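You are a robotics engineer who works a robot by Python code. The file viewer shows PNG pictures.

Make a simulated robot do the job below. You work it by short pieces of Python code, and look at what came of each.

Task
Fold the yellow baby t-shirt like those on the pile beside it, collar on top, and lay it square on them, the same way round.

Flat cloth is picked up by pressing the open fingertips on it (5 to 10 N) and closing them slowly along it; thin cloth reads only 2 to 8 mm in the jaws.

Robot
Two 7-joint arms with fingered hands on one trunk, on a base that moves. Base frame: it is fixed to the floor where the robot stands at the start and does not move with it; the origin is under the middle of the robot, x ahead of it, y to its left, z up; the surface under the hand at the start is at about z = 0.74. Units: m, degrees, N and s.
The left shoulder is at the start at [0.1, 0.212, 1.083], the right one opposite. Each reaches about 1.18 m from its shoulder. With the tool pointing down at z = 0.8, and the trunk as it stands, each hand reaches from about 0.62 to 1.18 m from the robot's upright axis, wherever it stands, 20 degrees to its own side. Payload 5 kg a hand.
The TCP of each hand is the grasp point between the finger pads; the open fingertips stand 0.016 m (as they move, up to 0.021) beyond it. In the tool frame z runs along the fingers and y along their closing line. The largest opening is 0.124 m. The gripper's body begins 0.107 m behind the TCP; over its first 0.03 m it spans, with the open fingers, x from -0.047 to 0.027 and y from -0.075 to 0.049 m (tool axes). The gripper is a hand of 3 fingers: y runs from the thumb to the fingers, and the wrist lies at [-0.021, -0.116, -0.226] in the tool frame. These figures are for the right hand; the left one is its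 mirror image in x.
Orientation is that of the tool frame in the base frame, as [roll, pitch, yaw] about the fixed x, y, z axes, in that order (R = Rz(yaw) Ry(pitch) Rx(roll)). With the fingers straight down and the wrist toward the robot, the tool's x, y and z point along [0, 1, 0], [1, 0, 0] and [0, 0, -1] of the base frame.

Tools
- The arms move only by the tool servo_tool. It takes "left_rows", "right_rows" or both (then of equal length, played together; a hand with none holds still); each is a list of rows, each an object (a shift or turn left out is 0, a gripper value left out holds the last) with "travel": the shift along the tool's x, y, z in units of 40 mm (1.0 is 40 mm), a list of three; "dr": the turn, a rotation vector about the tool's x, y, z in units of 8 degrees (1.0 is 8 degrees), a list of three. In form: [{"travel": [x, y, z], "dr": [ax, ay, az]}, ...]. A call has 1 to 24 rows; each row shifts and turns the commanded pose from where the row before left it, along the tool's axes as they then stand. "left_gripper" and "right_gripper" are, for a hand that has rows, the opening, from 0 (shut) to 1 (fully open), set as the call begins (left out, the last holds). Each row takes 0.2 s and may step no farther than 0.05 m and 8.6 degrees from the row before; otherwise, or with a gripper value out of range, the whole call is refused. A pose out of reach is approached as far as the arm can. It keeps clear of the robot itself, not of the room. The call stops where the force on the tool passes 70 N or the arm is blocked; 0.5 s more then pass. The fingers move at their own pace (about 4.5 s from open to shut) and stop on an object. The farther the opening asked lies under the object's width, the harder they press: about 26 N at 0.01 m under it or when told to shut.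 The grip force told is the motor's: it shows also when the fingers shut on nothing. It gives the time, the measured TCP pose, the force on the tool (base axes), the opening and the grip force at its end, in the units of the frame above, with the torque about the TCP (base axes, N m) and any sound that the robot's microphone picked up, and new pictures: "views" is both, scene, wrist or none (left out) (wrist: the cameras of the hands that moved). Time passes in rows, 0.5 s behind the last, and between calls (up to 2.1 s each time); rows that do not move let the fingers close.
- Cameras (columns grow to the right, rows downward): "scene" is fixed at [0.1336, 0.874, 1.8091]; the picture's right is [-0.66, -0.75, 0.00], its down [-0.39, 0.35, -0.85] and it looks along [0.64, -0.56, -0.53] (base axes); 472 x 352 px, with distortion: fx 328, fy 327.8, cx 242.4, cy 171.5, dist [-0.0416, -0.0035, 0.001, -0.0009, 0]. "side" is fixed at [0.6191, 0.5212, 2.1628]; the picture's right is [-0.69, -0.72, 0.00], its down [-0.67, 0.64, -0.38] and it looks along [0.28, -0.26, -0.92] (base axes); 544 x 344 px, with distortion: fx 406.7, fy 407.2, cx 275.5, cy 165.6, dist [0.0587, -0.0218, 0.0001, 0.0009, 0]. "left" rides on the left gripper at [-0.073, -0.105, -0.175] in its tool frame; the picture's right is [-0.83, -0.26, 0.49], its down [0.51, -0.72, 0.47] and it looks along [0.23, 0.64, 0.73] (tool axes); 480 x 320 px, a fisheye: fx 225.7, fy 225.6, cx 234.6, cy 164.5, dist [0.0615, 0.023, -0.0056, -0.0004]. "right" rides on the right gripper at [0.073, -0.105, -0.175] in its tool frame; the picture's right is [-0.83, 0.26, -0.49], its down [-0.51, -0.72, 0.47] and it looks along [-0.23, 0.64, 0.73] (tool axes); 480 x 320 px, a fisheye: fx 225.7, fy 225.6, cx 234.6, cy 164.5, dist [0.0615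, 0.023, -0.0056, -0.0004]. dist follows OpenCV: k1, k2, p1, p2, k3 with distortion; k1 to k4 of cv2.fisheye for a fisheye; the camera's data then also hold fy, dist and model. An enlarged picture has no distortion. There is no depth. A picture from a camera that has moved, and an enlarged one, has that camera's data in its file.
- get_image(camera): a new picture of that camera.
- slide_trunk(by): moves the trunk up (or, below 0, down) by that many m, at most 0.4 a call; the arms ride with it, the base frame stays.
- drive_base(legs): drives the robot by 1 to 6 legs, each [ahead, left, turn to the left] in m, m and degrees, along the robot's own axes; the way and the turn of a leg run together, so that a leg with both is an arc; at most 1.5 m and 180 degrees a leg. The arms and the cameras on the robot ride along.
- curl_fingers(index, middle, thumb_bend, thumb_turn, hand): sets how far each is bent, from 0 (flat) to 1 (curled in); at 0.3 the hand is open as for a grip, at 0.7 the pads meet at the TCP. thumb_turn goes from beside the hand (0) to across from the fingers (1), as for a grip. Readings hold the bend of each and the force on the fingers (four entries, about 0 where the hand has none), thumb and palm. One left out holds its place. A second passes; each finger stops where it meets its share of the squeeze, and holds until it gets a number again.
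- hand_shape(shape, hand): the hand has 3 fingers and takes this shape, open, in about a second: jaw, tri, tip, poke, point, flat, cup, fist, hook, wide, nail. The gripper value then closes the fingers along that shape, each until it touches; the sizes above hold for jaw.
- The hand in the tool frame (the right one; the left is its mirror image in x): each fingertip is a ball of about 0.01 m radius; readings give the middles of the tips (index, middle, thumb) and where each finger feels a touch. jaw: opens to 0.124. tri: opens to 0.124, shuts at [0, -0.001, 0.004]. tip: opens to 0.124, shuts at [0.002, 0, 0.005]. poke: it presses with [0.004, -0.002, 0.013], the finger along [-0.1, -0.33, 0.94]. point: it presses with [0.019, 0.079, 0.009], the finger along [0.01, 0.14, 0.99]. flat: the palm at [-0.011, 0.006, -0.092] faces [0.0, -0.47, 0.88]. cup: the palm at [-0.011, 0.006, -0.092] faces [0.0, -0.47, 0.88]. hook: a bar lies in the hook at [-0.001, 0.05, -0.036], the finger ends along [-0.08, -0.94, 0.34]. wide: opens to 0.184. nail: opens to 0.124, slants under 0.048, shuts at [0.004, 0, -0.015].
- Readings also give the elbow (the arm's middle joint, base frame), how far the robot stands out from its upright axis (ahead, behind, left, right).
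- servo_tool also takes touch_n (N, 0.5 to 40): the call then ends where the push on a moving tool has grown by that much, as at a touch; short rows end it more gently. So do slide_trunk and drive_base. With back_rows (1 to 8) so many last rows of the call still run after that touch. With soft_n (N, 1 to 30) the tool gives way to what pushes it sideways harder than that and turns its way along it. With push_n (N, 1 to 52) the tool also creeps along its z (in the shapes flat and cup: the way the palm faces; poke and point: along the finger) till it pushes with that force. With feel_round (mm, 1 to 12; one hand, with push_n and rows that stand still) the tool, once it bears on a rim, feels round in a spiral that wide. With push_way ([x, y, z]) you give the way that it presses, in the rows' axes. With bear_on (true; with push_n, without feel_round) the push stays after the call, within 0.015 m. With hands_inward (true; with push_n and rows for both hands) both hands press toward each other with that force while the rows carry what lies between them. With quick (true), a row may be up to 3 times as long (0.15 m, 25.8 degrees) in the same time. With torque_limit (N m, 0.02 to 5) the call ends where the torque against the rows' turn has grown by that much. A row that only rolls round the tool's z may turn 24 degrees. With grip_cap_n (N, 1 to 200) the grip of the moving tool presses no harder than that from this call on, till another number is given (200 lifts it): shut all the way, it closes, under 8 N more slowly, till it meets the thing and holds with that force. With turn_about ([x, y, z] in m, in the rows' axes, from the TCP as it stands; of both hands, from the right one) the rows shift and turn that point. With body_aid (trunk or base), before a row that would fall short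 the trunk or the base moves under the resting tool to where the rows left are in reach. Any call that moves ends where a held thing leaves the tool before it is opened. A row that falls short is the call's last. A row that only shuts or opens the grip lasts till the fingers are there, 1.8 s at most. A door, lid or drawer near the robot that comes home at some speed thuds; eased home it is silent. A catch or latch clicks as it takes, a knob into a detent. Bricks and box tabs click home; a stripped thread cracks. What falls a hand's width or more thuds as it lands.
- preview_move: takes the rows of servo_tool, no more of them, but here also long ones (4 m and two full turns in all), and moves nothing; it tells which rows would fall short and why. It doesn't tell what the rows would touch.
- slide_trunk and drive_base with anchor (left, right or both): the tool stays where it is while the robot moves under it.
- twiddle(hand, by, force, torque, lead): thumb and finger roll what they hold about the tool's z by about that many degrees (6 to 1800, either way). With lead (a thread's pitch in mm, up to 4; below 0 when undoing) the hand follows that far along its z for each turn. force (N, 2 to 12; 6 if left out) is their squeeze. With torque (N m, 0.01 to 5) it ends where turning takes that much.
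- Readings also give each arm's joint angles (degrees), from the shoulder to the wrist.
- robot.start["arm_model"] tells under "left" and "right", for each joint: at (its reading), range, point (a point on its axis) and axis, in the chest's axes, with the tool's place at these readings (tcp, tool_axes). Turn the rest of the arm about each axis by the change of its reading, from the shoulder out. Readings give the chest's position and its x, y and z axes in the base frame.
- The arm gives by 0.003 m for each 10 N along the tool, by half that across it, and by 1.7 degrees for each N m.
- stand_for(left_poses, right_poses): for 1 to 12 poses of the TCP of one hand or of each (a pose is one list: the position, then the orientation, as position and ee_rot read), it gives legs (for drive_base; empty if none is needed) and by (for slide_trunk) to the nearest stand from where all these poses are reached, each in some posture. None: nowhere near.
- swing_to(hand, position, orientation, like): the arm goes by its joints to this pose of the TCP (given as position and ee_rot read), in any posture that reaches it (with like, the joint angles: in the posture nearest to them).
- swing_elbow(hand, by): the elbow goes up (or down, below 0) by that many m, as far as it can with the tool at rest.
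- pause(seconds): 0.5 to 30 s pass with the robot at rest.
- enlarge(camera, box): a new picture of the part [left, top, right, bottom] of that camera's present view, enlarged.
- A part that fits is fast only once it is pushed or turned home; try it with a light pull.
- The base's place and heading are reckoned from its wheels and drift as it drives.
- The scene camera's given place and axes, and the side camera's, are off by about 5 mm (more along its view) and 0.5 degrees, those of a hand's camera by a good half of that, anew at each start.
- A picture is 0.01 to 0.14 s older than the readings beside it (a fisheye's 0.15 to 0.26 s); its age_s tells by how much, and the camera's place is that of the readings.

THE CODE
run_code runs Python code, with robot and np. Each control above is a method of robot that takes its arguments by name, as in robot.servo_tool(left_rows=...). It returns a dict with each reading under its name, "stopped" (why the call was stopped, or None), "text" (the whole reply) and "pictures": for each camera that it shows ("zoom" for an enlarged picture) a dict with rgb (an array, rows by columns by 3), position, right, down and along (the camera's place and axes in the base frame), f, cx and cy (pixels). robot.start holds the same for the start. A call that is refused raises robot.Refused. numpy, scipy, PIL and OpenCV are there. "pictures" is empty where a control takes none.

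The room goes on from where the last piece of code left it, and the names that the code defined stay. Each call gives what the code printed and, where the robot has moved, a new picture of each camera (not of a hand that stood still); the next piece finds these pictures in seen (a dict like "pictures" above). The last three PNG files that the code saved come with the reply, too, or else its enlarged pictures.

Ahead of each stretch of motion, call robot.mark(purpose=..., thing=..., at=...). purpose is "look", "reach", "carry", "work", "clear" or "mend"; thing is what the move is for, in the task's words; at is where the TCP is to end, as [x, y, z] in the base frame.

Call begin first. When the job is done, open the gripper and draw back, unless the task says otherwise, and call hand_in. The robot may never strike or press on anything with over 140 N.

Request:
begin()

```text
The code runs in /workdir/runs/start0.
clock: 0.0
left_position: [0.6151, 0.5558, 0.9869]
left_ee_rot: [179.7, 0.0, 89.9]
left_contact_force: [0.0, 0.0, 0.0]
left_wrist_torque: [0.0, 0.0, 0.0]
left_width: 0.1237
left_grasp_force: 0.0
left_shape: jaw
left_bend: [0.3, 0.3, 0.3, 0.97]
left_finger forces: [0.0, 0.0, 0.0, 0.0, 0.1, 0.0]
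left_fingertips: [[-0.0081, 0.0712, 0.0037], [0.0155, 0.0709, 0.005], [0.0001, -0.0727, 0.0014]]
left_joint angles: [49.3, 67.7, 22.4, 115.0, 70.1, -95.3, 15.0]
left_elbow: [0.1699, 0.659, 0.926]
right_position: [0.6655, 0.0609, 1.0137]
right_ee_rot: [179.8, 0.2, 89.8]
right_contact_force: [0.0, 0.0, 0.0]
right_wrist_torque: [0.0, 0.0, 0.0]
right_width: 0.1237
right_grasp_force: 0.0
right_shape: jaw
right_bend: [0.3, 0.3, 0.3, 0.97]
right_finger forces: [0.0, 0.0, 0.1, 0.1, 0.0, 0.2]
right_fingertips: [[0.0088, 0.071, 0.004], [-0.0159, 0.0719, 0.0051], [0.0001, -0.0722, 0.0013]]
right_joint angles: [137.5, 27.0, -81.5, 117.7, -112.2, 97.4, -92.4]
right_elbow: [0.533, -0.3971, 1.174]
trunk travel left (down, up): [-0.272, 0.292]
robot x, y, heading: [0.0036, -0.0028, -0.1]
stands out: [0.76, 0.3, 0.74, 0.47]
chest position: [0.0837, -0.0, 1.0949]
chest axes: [[0.8058, -0.0001, -0.5922], [0.0001, 1.0, 0.0], [0.5922, -0.0001, 0.8058]]
at 0 s; pictures: scene, right, left, side
```

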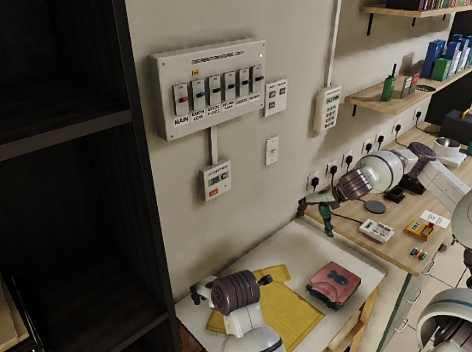

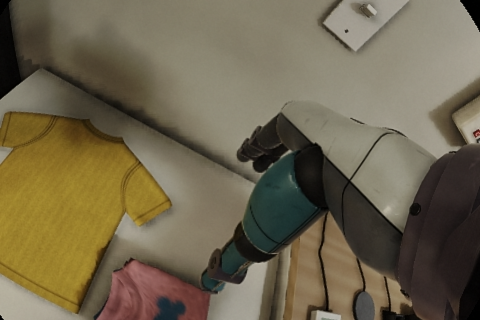

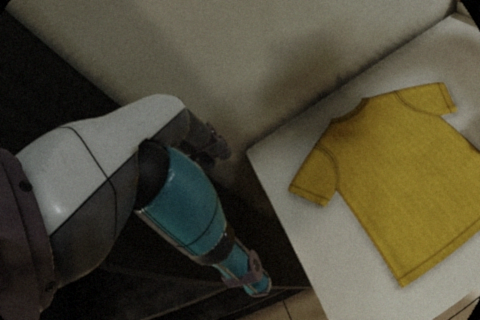

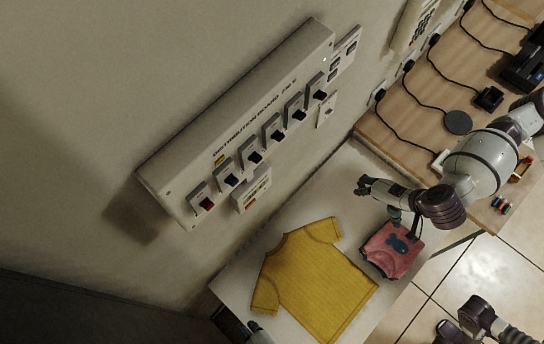

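```python
from PIL import Image
import cv2, json
print(robot.start.keys())
for k,v in robot.start['pictures'].items():
    print(k,{a:(b if a!='rgb' else b.shape) for a,b in v.items()})
z1=robot.enlarge(camera='side',box=[345,205,435,295])
z2=robot.enlarge(camera='scene',box=[295,250,375,320])
z3=robot.enlarge(camera='side',box=[200,170,440,344])
print(z1['text'])
print({a:(b if a!='rgb' else b.shape) for a,b in z1['pictures']['zoom'].items()})
```

```text
dict_keys(['stopped', 'text', 'clock', 'left_position', 'left_ee_rot', 'left_contact_force', 'left_wrist_torque', 'left_width', 'left_grasp_force', 'left_shape', 'left_bend', 'left_finger forces', 'left_fingertips', 'left_joint angles', 'left_elbow', 'right_position', 'right_ee_rot', 'right_contact_force', 'right_wrist_torque', 'right_width', 'right_grasp_force', 'right_shape', 'right_bend', 'right_finger forces', 'right_fingertips', 'right_joint angles', 'right_elbow', 'trunk travel left (down, up)', 'robot x, y, heading', 'stands out', 'chest position', 'chest axes', 'pictures', 'arm_model'])
scene {'position': array([0.1336, 0.874 , 1.8091]), 'right': array([-0.6605, -0.7508,  0.    ]), 'down': array([-0.3946,  0.3472, -0.8507]), 'along': array([ 0.6387, -0.5619, -0.5256]), 'f': 328.0, 'cx': 242.4, 'cy': 171.5, 'fy': 327.8, 'dist': array([-0.0416, -0.0035,  0.001 , -0.0009,  0.    ]), 'model': 'radial', 'age_s': 0.028, 'rgb': (352, 472, 3)}
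right {'position': array([0.5607, 0.1349, 1.1893]), 'right': array([ 0.2581, -0.8296,  0.495 ]), 'down': array([-0.722 , -0.5062, -0.4718]), 'along': array([ 0.642 , -0.2357, -0.7295]), 'f': 225.7, 'cx': 234.6, 'cy': 164.5, 'fy': 225.6, 'dist': array([ 0.0615,  0.023 , -0.0056, -0.0004]), 'model': 'fisheye', 'age_s': 0.18, 'rgb': (320, 480, 3)}
left {'position': array([0.5095, 0.4822, 1.1618]), 'right': array([-0.2607, -0.8297, -0.4937]), 'down': array([-0.7196,  0.5079, -0.4736]), 'along': array([ 0.6436,  0.2318, -0.7293]), 'f': 225.7, 'cx': 234.6, 'cy': 164.5, 'fy': 225.6, 'dist': array([ 0.0615,  0.023 , -0.0056, -0.0004]), 'model': 'fisheye', 'age_s': 0.227, 'rgb': (320, 480, 3)}
side {'position': array([0.6191, 0.5212, 2.1628]), 'right': array([-0.6908, -0.7231,  0.    ]), 'down': array([-0.6679,  0.638 , -0.3832]), 'along': array([ 0.2771, -0.2647, -0.9237]), 'f': 406.7, 'cx': 275.5, 'cy': 165.6, 'fy': 407.2, 'dist': array([ 0.0587, -0.0218,  0.0001,  0.0009,  0.    ]), 'model': 'radial', 'age_s': 0.017, 'rgb': (344, 544, 3)}
3.87 times; it has an f, cx and cy of its own
{'position': array([0.6191, 0.5212, 2.1628]), 'right': array([-0.6908, -0.7231,  0.    ]), 'down': array([-0.6679,  0.638 , -0.3832]), 'along': array([ 0.2771, -0.2647, -0.9237]), 'f': 1573.8, 'cx': -167.0, 'cy': -150.9, 'age_s': 0.017, 'rgb': (346, 544, 3)}
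at 0 s; pictures: 002_zoom.png, 003_zoom.png, 004_zoom.png
```

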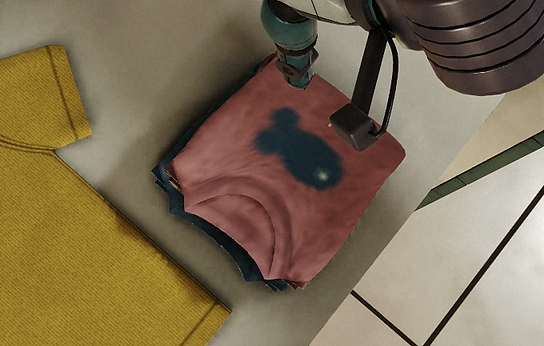

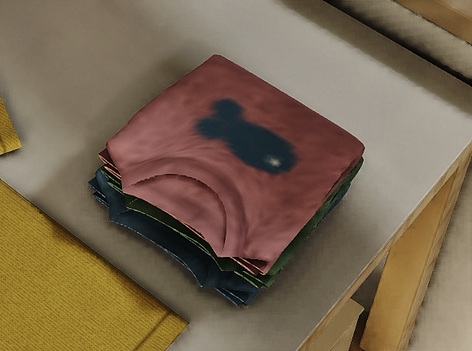

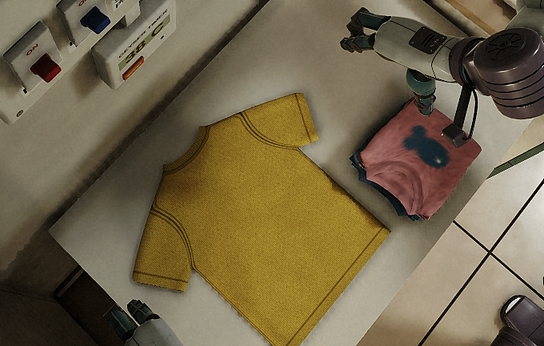

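```python
import numpy as np
from scipy.spatial.transform import Rotation as Rot
from PIL import Image, ImageDraw
def proj(p,P):
    P=np.asarray(P,float); sh=P.shape[:-1]; P=P.reshape(-1,3)-np.array(p['position'])
    X=P@np.array(p['right']);Y=P@np.array(p['down']);Z=P@np.array(p['along'])
    Z=np.where(Z<1e-3,1e-3,Z)
    x=X/Z;y=Y/Z
    m=p.get('model')
    if m=='radial':
        k1,k2,p1,p2,k3=p['dist'];r2=x*x+y*y;s=1+k1*r2+k2*r2**2+k3*r2**3
        x,y=x*s+2*p1*x*y+p2*(r2+2*x*x), y*s+p1*(r2+2*y*y)+2*p2*x*y
    elif m=='fisheye':
        r=np.hypot(x,y)+1e-12;t=np.arctan(r);k=p['dist'];td=t*(1+k[0]*t**2+k[1]*t**4+k[2]*t**6+k[3]*t**8)
        x,y=x*td/r,y*td/r
    return np.stack([p['f']*x+p['cx'],p.get('fy',p['f'])*y+p['cy']],-1).reshape(sh+(2,))
def ray(p,uv):
    K=np.array([[p['f'],0,p['cx']],[0,p.get('fy',p['f']),p['cy']],[0,0,1]],float)
    a=np.array(uv,float).reshape(1,1,2);m=p.get('model')
    if m=='radial': x,y=cv2.undistortPoints(a,K,np.array(p['dist'],float)).ravel()
    elif m=='fisheye': x,y=cv2.fisheye.undistortPoints(a,K,np.array(p['dist'],float)).ravel()
    else: x,y=(uv[0]-p['cx'])/p['f'],(uv[1]-p['cy'])/p['f']
    d=x*np.array(p['right'])+y*np.array(p['down'])+np.array(p['along'])
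    return np.array(p['position']),d/np.linalg.norm(d)
def onz(p,uv,z):
    o,d=ray(p,uv);return o+d*(z-o[2])/d[2]
def tri(*obs):
    A=np.zeros((3,3));b=np.zeros(3);rs=[]
    for p,uv in obs:
        o,d=ray(p,uv);M=np.eye(3)-np.outer(d,d);A+=M;b+=M@o;rs.append((o,M))
    X=np.linalg.solve(A,b);return X,[round(float(np.linalg.norm(M@(X-o))),4) for o,M in rs]
def ortho(p,z=0.742,xr=(0.45,1.0),yr=(-0.2,0.65),s=1200,name=None,grid=True):
    # up = +x, left = +y
    H=int((xr[1]-xr[0])*s);W=int((yr[1]-yr[0])*s)
    xs=xr[1]-np.arange(H)/s;ys=yr[1]-np.arange(W)/s
    P=np.stack(list(np.meshgrid(xs,ys,indexing='ij'))+[np.full((H,W),z)],-1)
    uv=proj(p,P).astype(np.float32)
    im=cv2.remap(np.ascontiguousarray(p['rgb']),uv[...,0],uv[...,1],cv2.INTER_CUBIC)
    raw=im.copy()
    if grid:
        ov=im.copy()
        for x in np.arange(np.ceil(xr[0]*20)/20,xr[1],0.05):
            r=int(round((xr[1]-x)*s));cv2.line(ov,(0,r),(W,r),(0,255,255),1);cv2.putText(im,'%.2f'%x,(2,r-2),0,0.4,(255,255,255),1);cv2.putText(ov,'%.2f'%x,(2,r-2),0,0.4,(255,255,255),1)
        for y in np.arange(np.ceil(yr[0]*20)/20,yr[1],0.05):
            c=int(round((yr[1]-y)*s));cv2.line(ov,(c,0),(c,H),(0,255,255),1);cv2.putText(im,'%.2f'%y,(c+2,12),0,0.4,(255,255,255),1);cv2.putText(ov,'%.2f'%y,(c+2,12),0,0.4,(255,255,255),1)
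        im=cv2.addWeighted(im,0.75,ov,0.25,0)
    if name: Image.fromarray(im).save(name)
    return raw
S0=robot.start['pictures']
zs=robot.enlarge(camera='side',box=[200,130,470,344])['pictures']['zoom']
zc=robot.enlarge(camera='scene',box=[165,205,400,352])['pictures']['zoom']
ortho(zs,name='o1.png');ortho(S0['left'],name='o2.png');ortho(S0['right'],name='o3.png')
```

```text
at 0 s; pictures: o1.png, o2.png, o3.png
```

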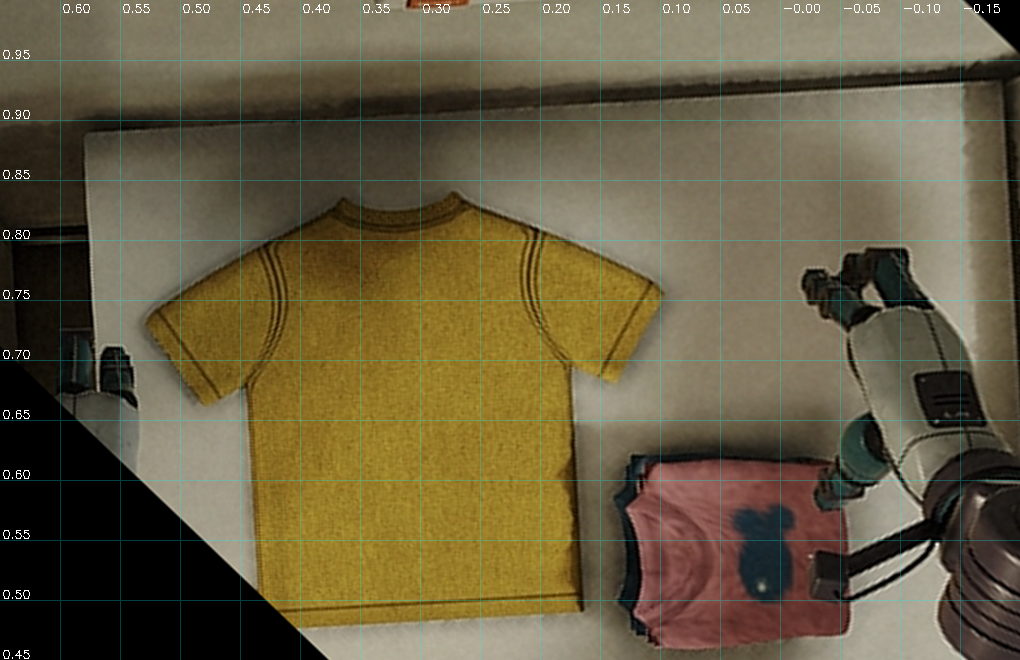

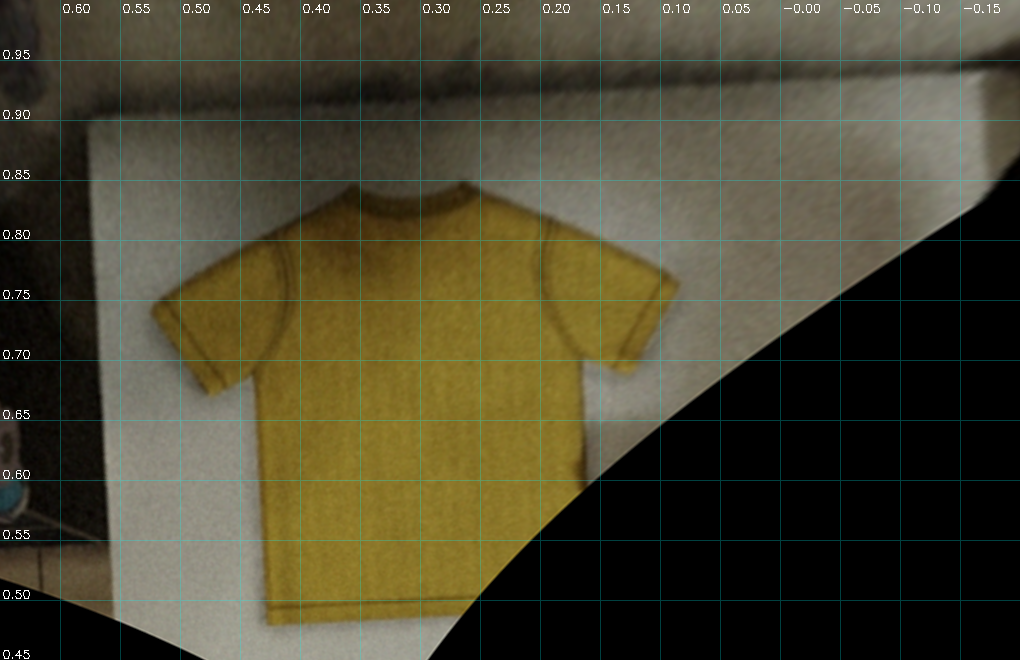

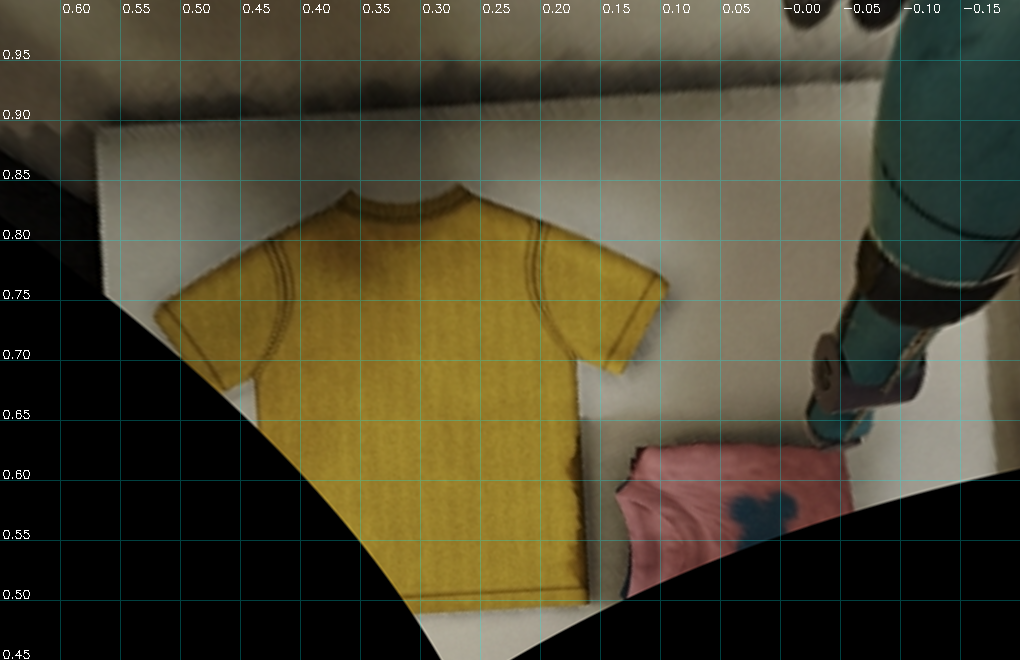

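```python
a=robot.enlarge(camera='scene',box=[300,258,366,314])['pictures']['zoom']
b=robot.enlarge(camera='side',box=[352,215,432,285])['pictures']['zoom']
c=robot.enlarge(camera='right',box=[80,245,220,320])['pictures']['zoom']
zpa,zpb,zpc=a,b,c
for n,p in zip('abc',(a,b,c)):
    im=Image.fromarray(p['rgb']);im=im.resize((im.width*2,im.height*2),Image.LANCZOS)
    arr=(255*(np.array(im)/255.)**0.7).astype(np.uint8)
    Image.fromarray(arr).save(n+'.png');print(p['rgb'].shape)
```

```text
(351, 472, 3)
(346, 544, 3)
(480, 480, 3)
at 0 s; pictures: a.png, b.png, c.png
```

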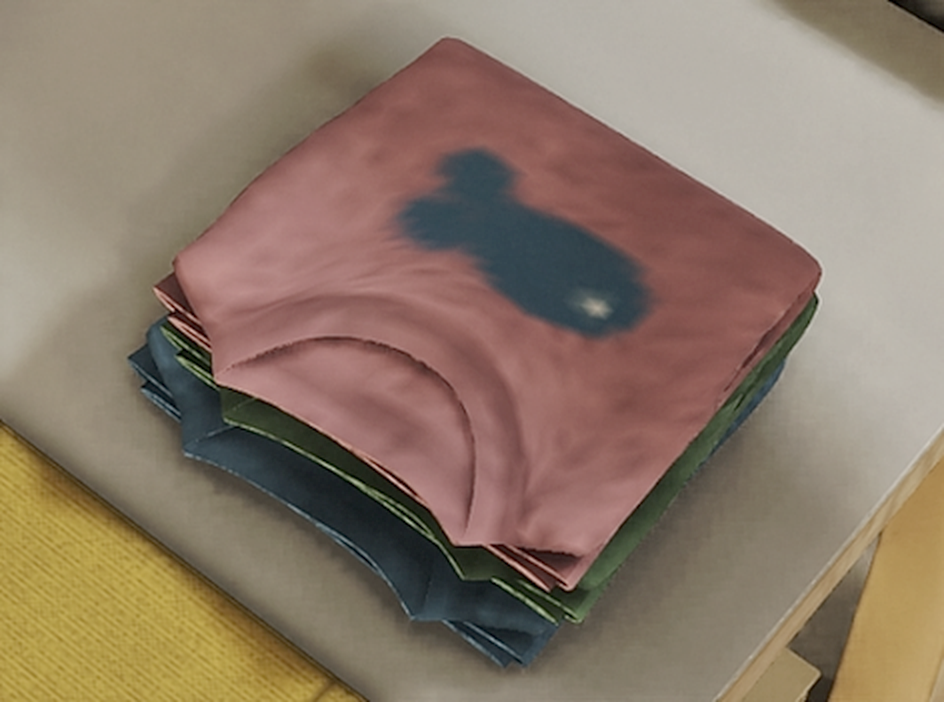

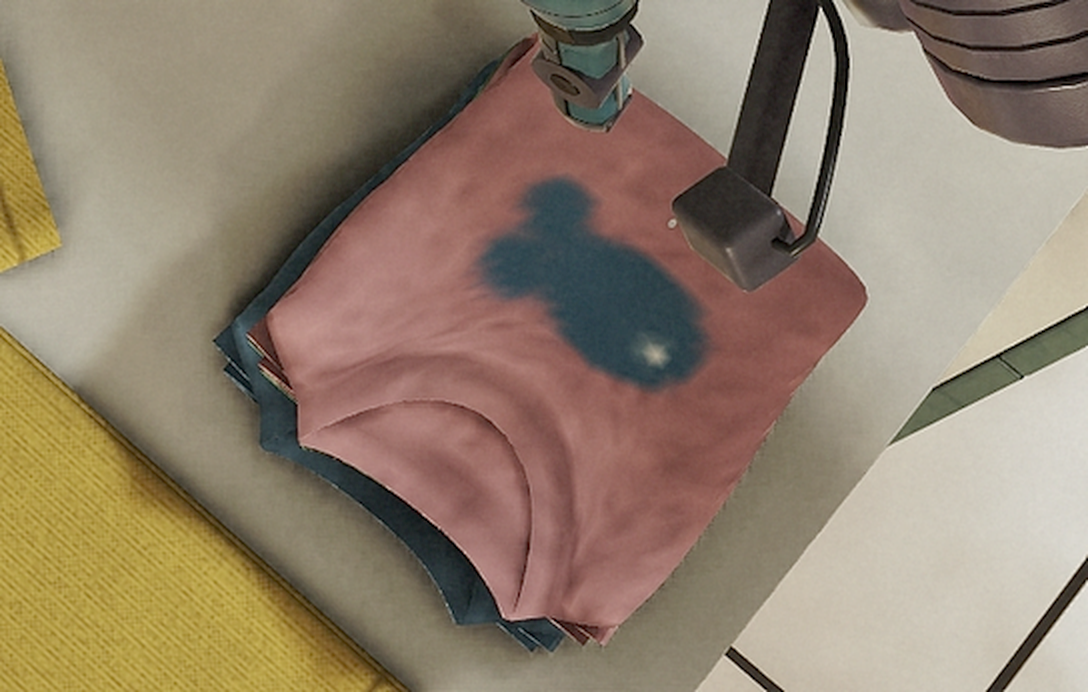

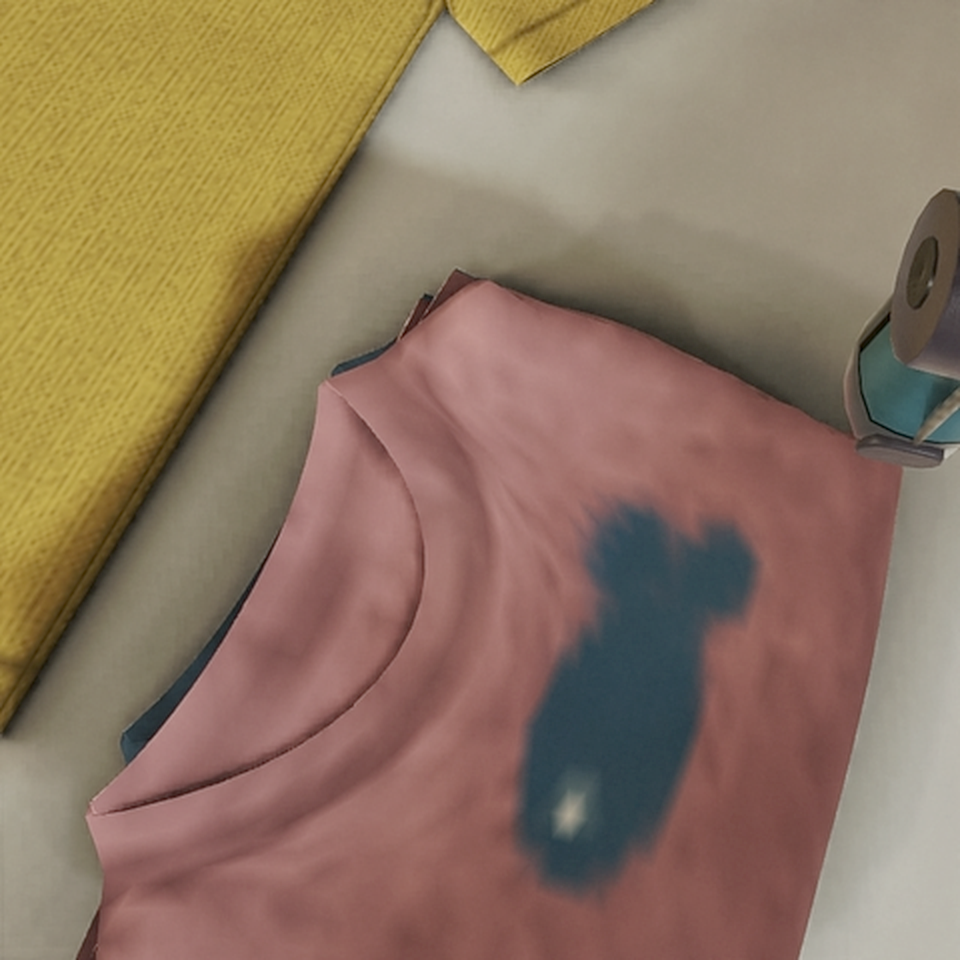

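```python
h=lambda *a:tuple(x/2 for x in a)
pts={'collar far':[(zpa,h(217,380)),(zpb,h(301,441)),(zpc,h(328,381))],
'collar near':[(zpa,h(460,544)),(zpb,h(508,617)),(zpc,h(90,812))],
'sh far':[(zpa,h(175,262)),(zpb,h(268,318)),(zpc,h(487,281))],
'sh near':[(zpa,h(590,556)),(zpb,h(615,628))],
'bot near':[(zpa,h(820,268)),(zpb,h(866,295))],
'bot far':[(zpa,h(448,38)),(zpb,h(535,36))],
'eye':[(zpa,h(594,305)),(zpb,h(654,353)),(zpc,h(569,815))],
'blue collar near':[(zpa,h(415,618)),(zpb,h(457,623)),(zpc,h(125,745))],
'blue collar far':[(zpa,h(186,455)),(zpb,h(263,446)),(zpc,h(333,368))],
'blue corner near':[(zpa,h(506,666)),(zpb,h(532,652))],
'blue corner far':[(zpa,h(128,358)),(zpb,h(214,343))],
}
for k,v in pts.items():
    X,e=tri(*v);print(k,X.round(4),e)
ortho(zpb,z=0.78,xr=(0.42,0.68),yr=(-0.1,0.2),s=3000,name='o1.png')
ortho(zpa,z=0.78,xr=(0.42,0.68),yr=(-0.1,0.2),s=3000,name='o2.png')
ortho(zc,z=0.742,xr=(0.35,1.0),name='o3.png')
```

```text
collar far [0.5787 0.1339 0.7756] [0.0065, 0.0033, 0.007]
collar near [0.4913 0.1286 0.7775] [0.0056, 0.0024, 0.0046]
sh far [0.6145 0.1106 0.78  ] [0.0065, 0.0045, 0.0075]
sh near [0.4613 0.1061 0.7822] [0.0047, 0.0047]
bot near [ 0.4737 -0.0418  0.7803] [0.0036, 0.0036]
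bot far [ 0.6101 -0.0309  0.7815] [0.0054, 0.0054]
eye [0.5142 0.0243 0.7783] [0.0049, 0.0037, 0.0039]
blue collar near [0.4984 0.1303 0.7362] [0.0049, 0.0033, 0.0037]
blue collar far [0.585  0.1341 0.7344] [0.0065, 0.0024, 0.0068]
blue corner near [0.4711 0.1187 0.7317] [0.0034, 0.0034]
blue corner far [0.6172 0.1194 0.7356] [0.0038, 0.0038]
at 0 s; pictures: o1.png, o2.png, o3.png
```

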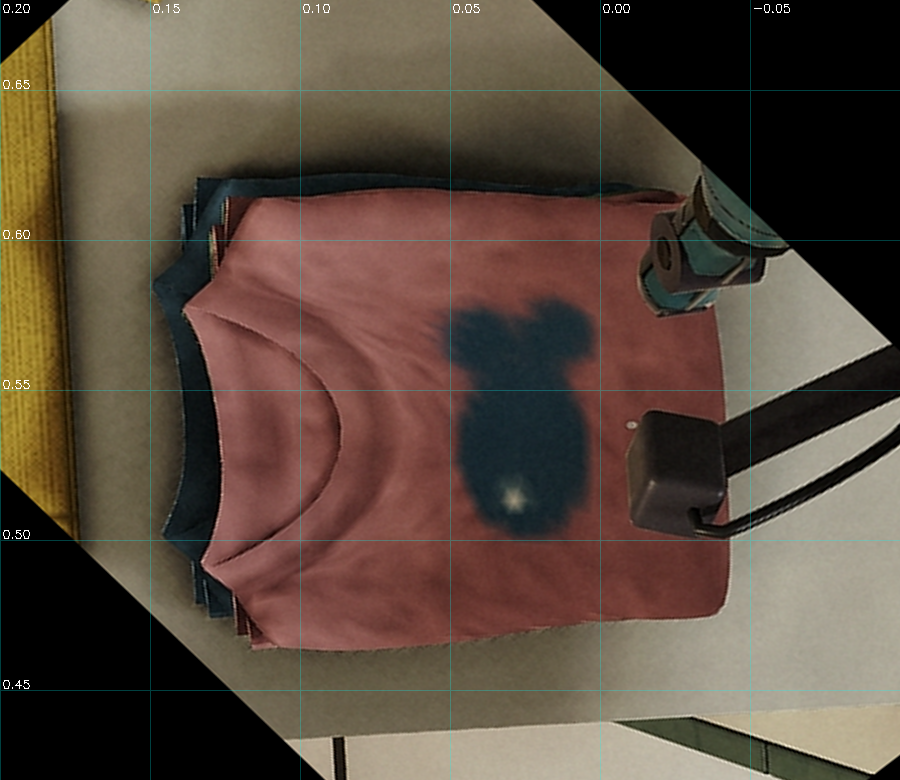

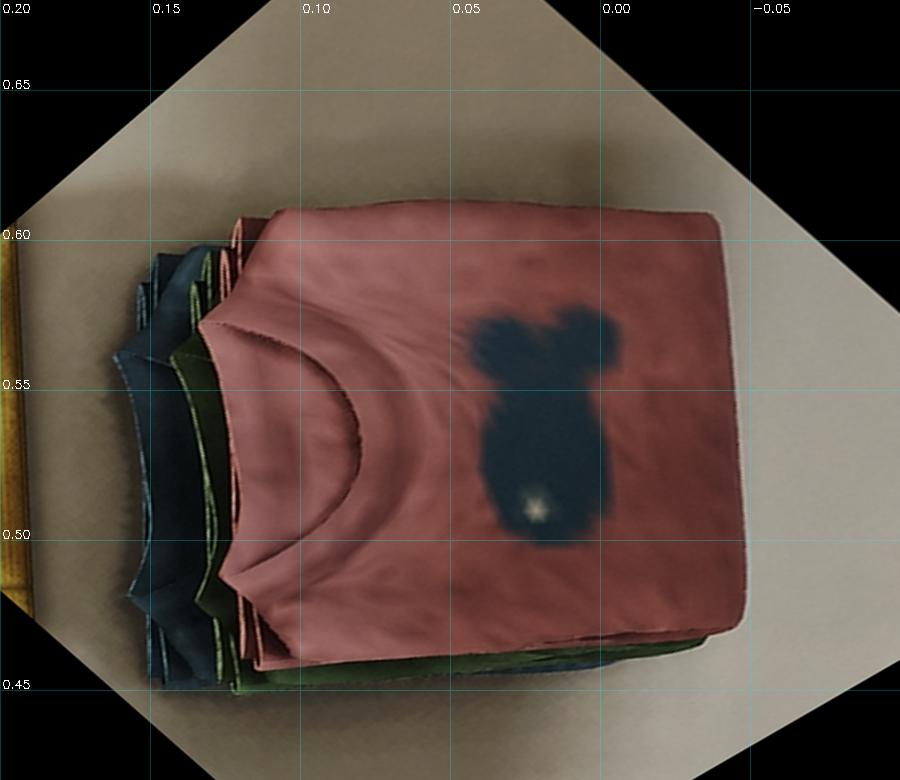

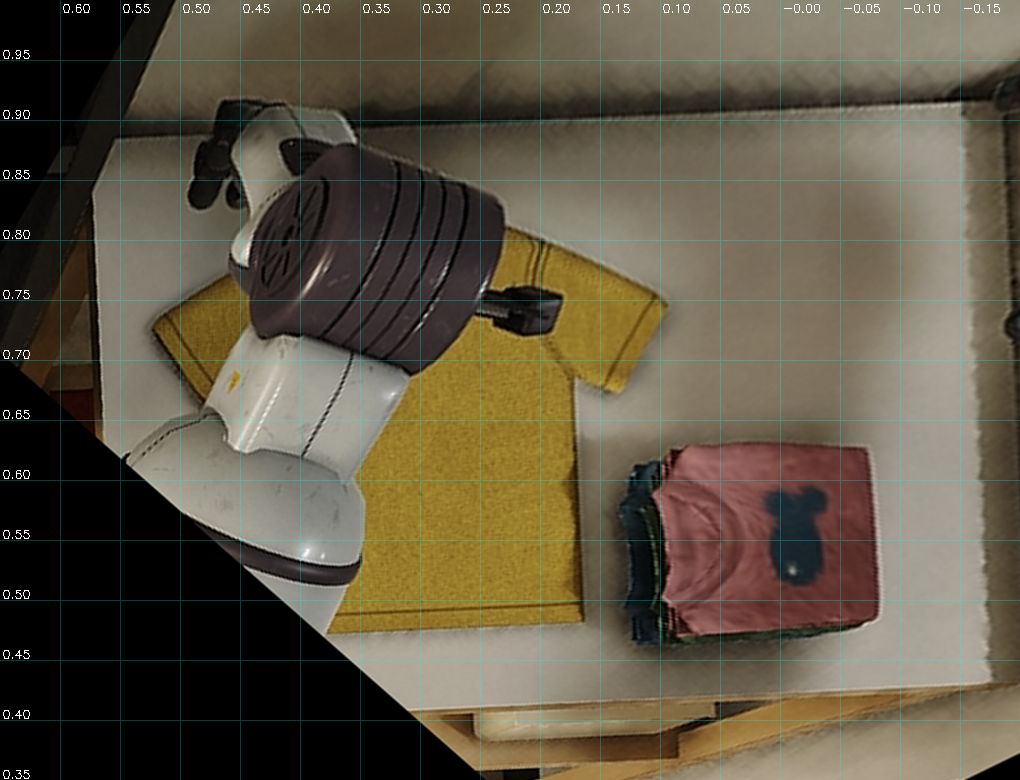

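```python
print(json.dumps(robot.start['arm_model'],default=lambda o:o.tolist()))
for n in ['scene','side','left']:
    p=S0[n];im=Image.fromarray((255*(p['rgb']/255.)**0.55).astype(np.uint8));im.resize((im.width*2,im.height*2),Image.LANCZOS).save(n+'.png')
```

```text
{"left": {"at": [49.32, 67.66, 22.38, 114.96, 70.13, -95.34, 15.03], "range": [[-66.0, 170.0], [-23.0, 147.0], [-147.0, 147.0], [2.0, 144.0], [-164.0, 164.0], [-115.0, 115.0], [-172.0, 172.0]], "point": [[0.02, 0.1279, 0.0], [0.02, 0.2117, 0.0], [0.0614, 0.3445, -0.0356], [0.1699, 0.6594, -0.0851], [0.2102, 0.6551, 0.055], [0.2651, 0.5773, 0.3398], [0.3178, 0.5772, 0.3242]], "axis": [[0.0, -1.0, 0.0], [0.6518, 0.0, 0.7584], [-0.2882, -0.925, 0.2477], [0.8968, -0.3514, -0.2688], [-0.1826, 0.2592, -0.9484], [-0.0741, -0.9655, -0.2496], [-0.9591, 0.0004, 0.2829]], "slides": [false, false, false, false, false, false, false], "tcp": [0.4924, 0.5559, 0.2276], "tool_axes": [[0.0007, 1.0, 0.0009], [0.8032, -0.0011, 0.5957], [0.5957, 0.0003, -0.8032]]}, "right": {"at": [137.54, 27.0, -81.54, 117.69, -112.23, 97.39, -92.38], "range": [[-66.0, 170.0], [-23.0, 147.0], [-147.0, 147.0], [2.0, 144.0], [-164.0, 164.0], [-115.0, 115.0], [-172.0, 172.0]], "point": [[0.02, -0.128, 0.0], [0.02, -0.2117, 0.0], [0.1063, -0.2769, 0.0943], [0.3147, -0.3973, 0.3299], [0.322, -0.257, 0.3687], [0.2898, 0.0407, 0.3915], [0.3425, 0.0405, 0.3759]], "axis": [[0.0, -1.0, 0.0], [0.7378, 0.0, -0.6751], [0.6015, -0.4541, 0.6573], [-0.7748, -0.1311, 0.6184], [-0.1072, 0.9913, 0.0758], [-0.2836, 0.0426, -0.958], [0.9588, -0.0043, -0.2841]], "slides": [false, false, false, false, false, false, false], "tcp": [0.5171, 0.0611, 0.2791], "tool_axes": [[0.0045, 1.0, -0.0001], [0.8039, -0.0035, 0.5948], [0.5948, -0.0027, -0.8039]]}}
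at 0 s; pictures: scene.png, side.png, left.png
```

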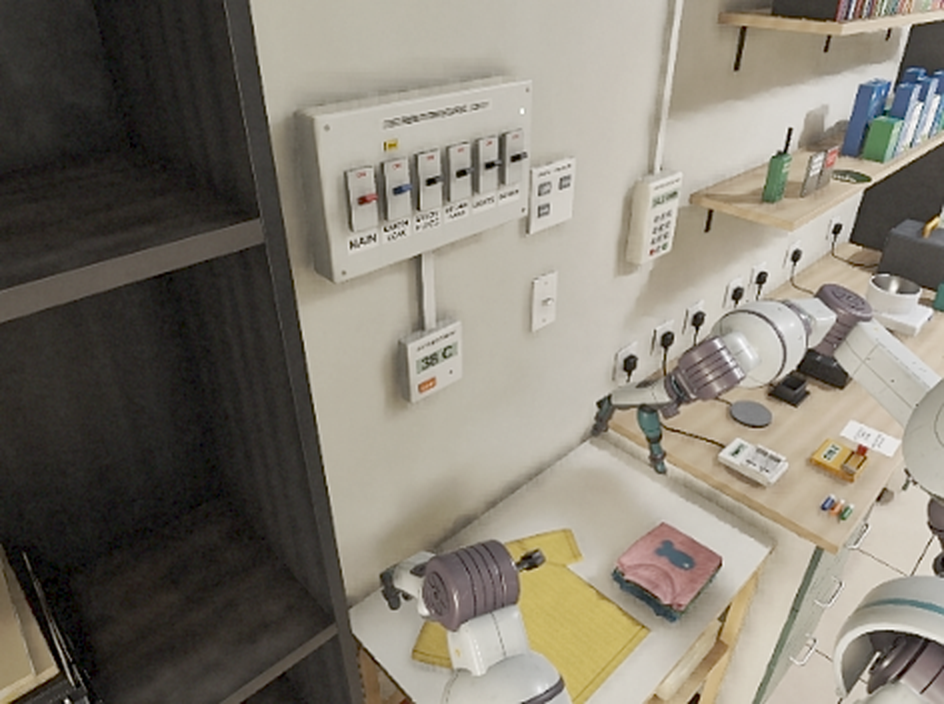

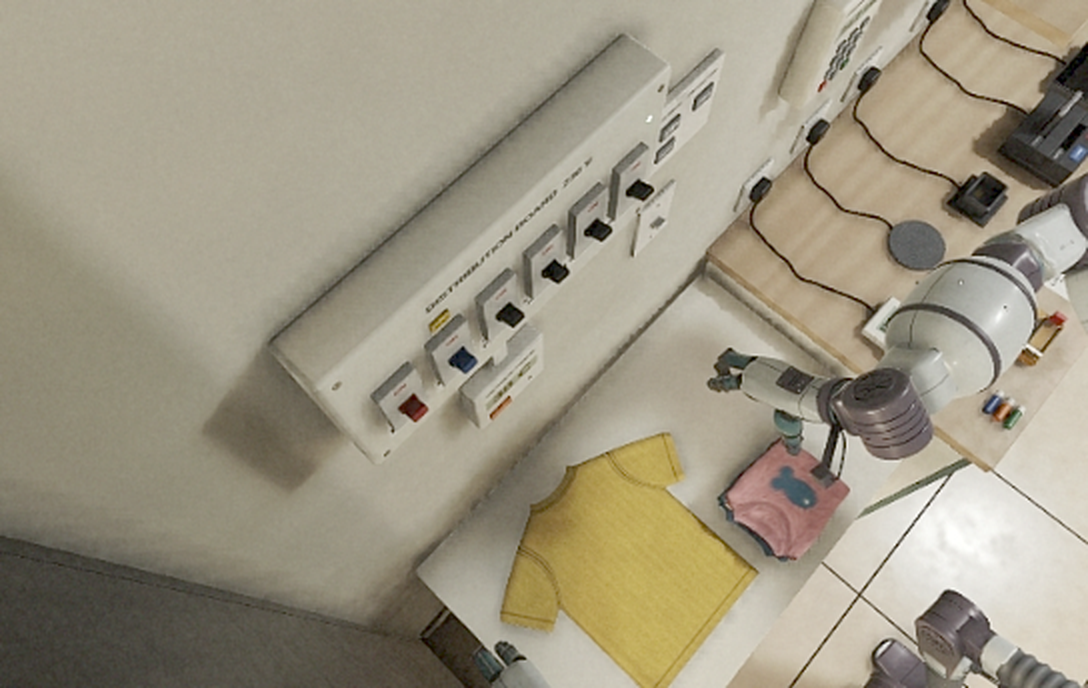

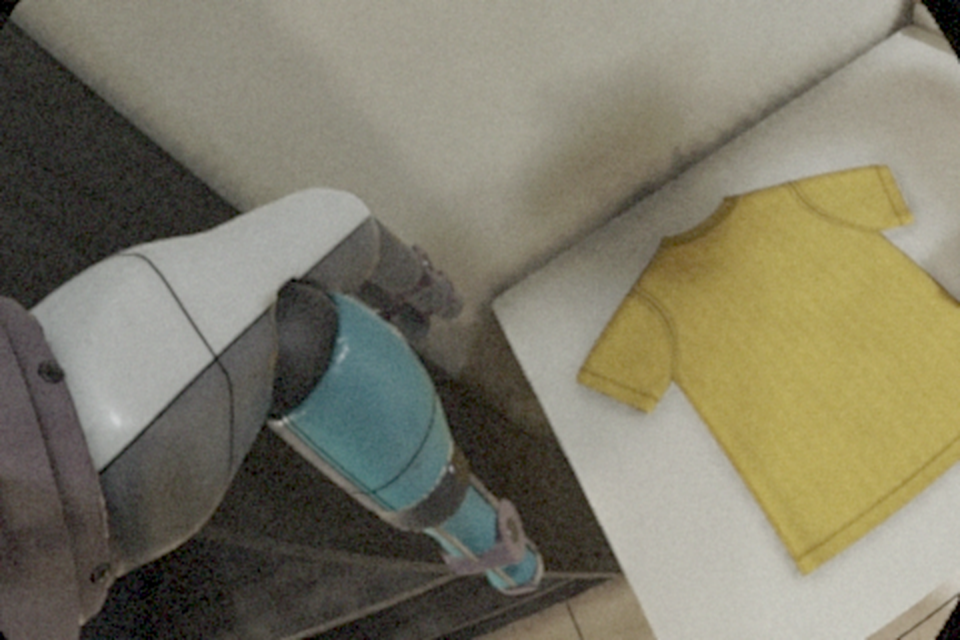

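```python
def hdir(p,uv):
    o,d=ray(p,uv);return o[:2],d[:2]/np.linalg.norm(d[:2])
def cross2(a,b):
    (o1,d1),(o2,d2)=a,b
    t=np.linalg.solve(np.array([d1,-d2]).T,o2-o1);return o1+t[0]*d1
for uv in [(247,0),(300,330),(345,600)]: print('scene outer front edge',hdir(S0['scene'],h(*uv)))
for uv in [(0,538),(200,588),(400,636)]: print('side back edge',hdir(S0['side'],h(*uv)))
for uv in [(20,25),(235,210)]: print('left back edge',hdir(S0['left'],h(*uv)))
for uv in [(600,577),(440,590),(300,636)]: print('left front edge',hdir(S0['left'],h(*uv)))
print('back',cross2(hdir(S0['side'],h(200,588)),hdir(S0['left'],h(235,210))))
print('front',cross2(hdir(S0['scene'],h(300,330)),hdir(S0['left'],h(440,590))))
print('board lower left',tri((S0['scene'],h(337,283)),(S0['side'],h(378,463))))
print('main switch',tri((S0['scene'],h(368,200)),(S0['side'],h(415,409))))
print('thermo btn',tri((S0['scene'],h(427,385)),(S0['side'],h(500,405))))
print('bench corner',tri((S0['scene'],h(836,547)),(S0['side'],h(990,468))))
print('bench back',tri((S0['scene'],h(612,412)),(S0['side'],h(708,255))))
za=robot.enlarge(camera='side',box=[240,205,390,344])['pictures']['zoom']
zl=robot.enlarge(camera='left',box=[280,70,480,300])['pictures']['zoom']
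zr=robot.enlarge(camera='right',box=[0,100,190,320])['pictures']['zoom']
for n,p in zip('abc',(za,zl,zr)):
    im=Image.fromarray(p['rgb']);im=im.resize((im.width*2,im.height*2),Image.LANCZOS);im.save(n+'.png')
```

```text
scene outer front edge (array([0.1336, 0.874 ]), array([ 0.91861933, -0.39514368]))
scene outer front edge (array([0.1336, 0.874 ]), array([ 0.91926125, -0.393648  ]))
scene outer front edge (array([0.1336, 0.874 ]), array([ 0.92121163, -0.38906187]))
side back edge (array([0.6191, 0.5212]), array([0.83645018, 0.54804296]))
side back edge (array([0.6191, 0.5212]), array([0.83285802, 0.55348668]))
side back edge (array([0.6191, 0.5212]), array([0.83049564, 0.55702513]))
left back edge (array([0.5095, 0.4822]), array([0.87665959, 0.48111117]))
left back edge (array([0.5095, 0.4822]), array([0.87350597, 0.48681343]))
left front edge (array([0.5095, 0.4822]), array([0.39508019, 0.91864663]))
left front edge (array([0.5095, 0.4822]), array([0.31577292, 0.94883479]))
left front edge (array([0.5095, 0.4822]), array([0.1717549 , 0.98513971]))
back [0.82497858 0.6580193 ]
front [0.57673849 0.6842383 ]
board lower left (array([0.85358949, 0.50981807, 1.42068097]), [0.0059, 0.0059])
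main switch (array([0.83293366, 0.46206798, 1.52934483]), [0.0052, 0.0052])
thermo btn (array([0.88807436, 0.3481462 , 1.16007748]), [0.005, 0.005])
bench corner (array([ 0.33581187, -0.24502017,  0.77402301]), [0.003, 0.003])
bench back (array([ 0.92068461, -0.21148981,  0.79458373]), [0.0245, 0.0245])
at 0 s; pictures: a.png, b.png, c.png
```

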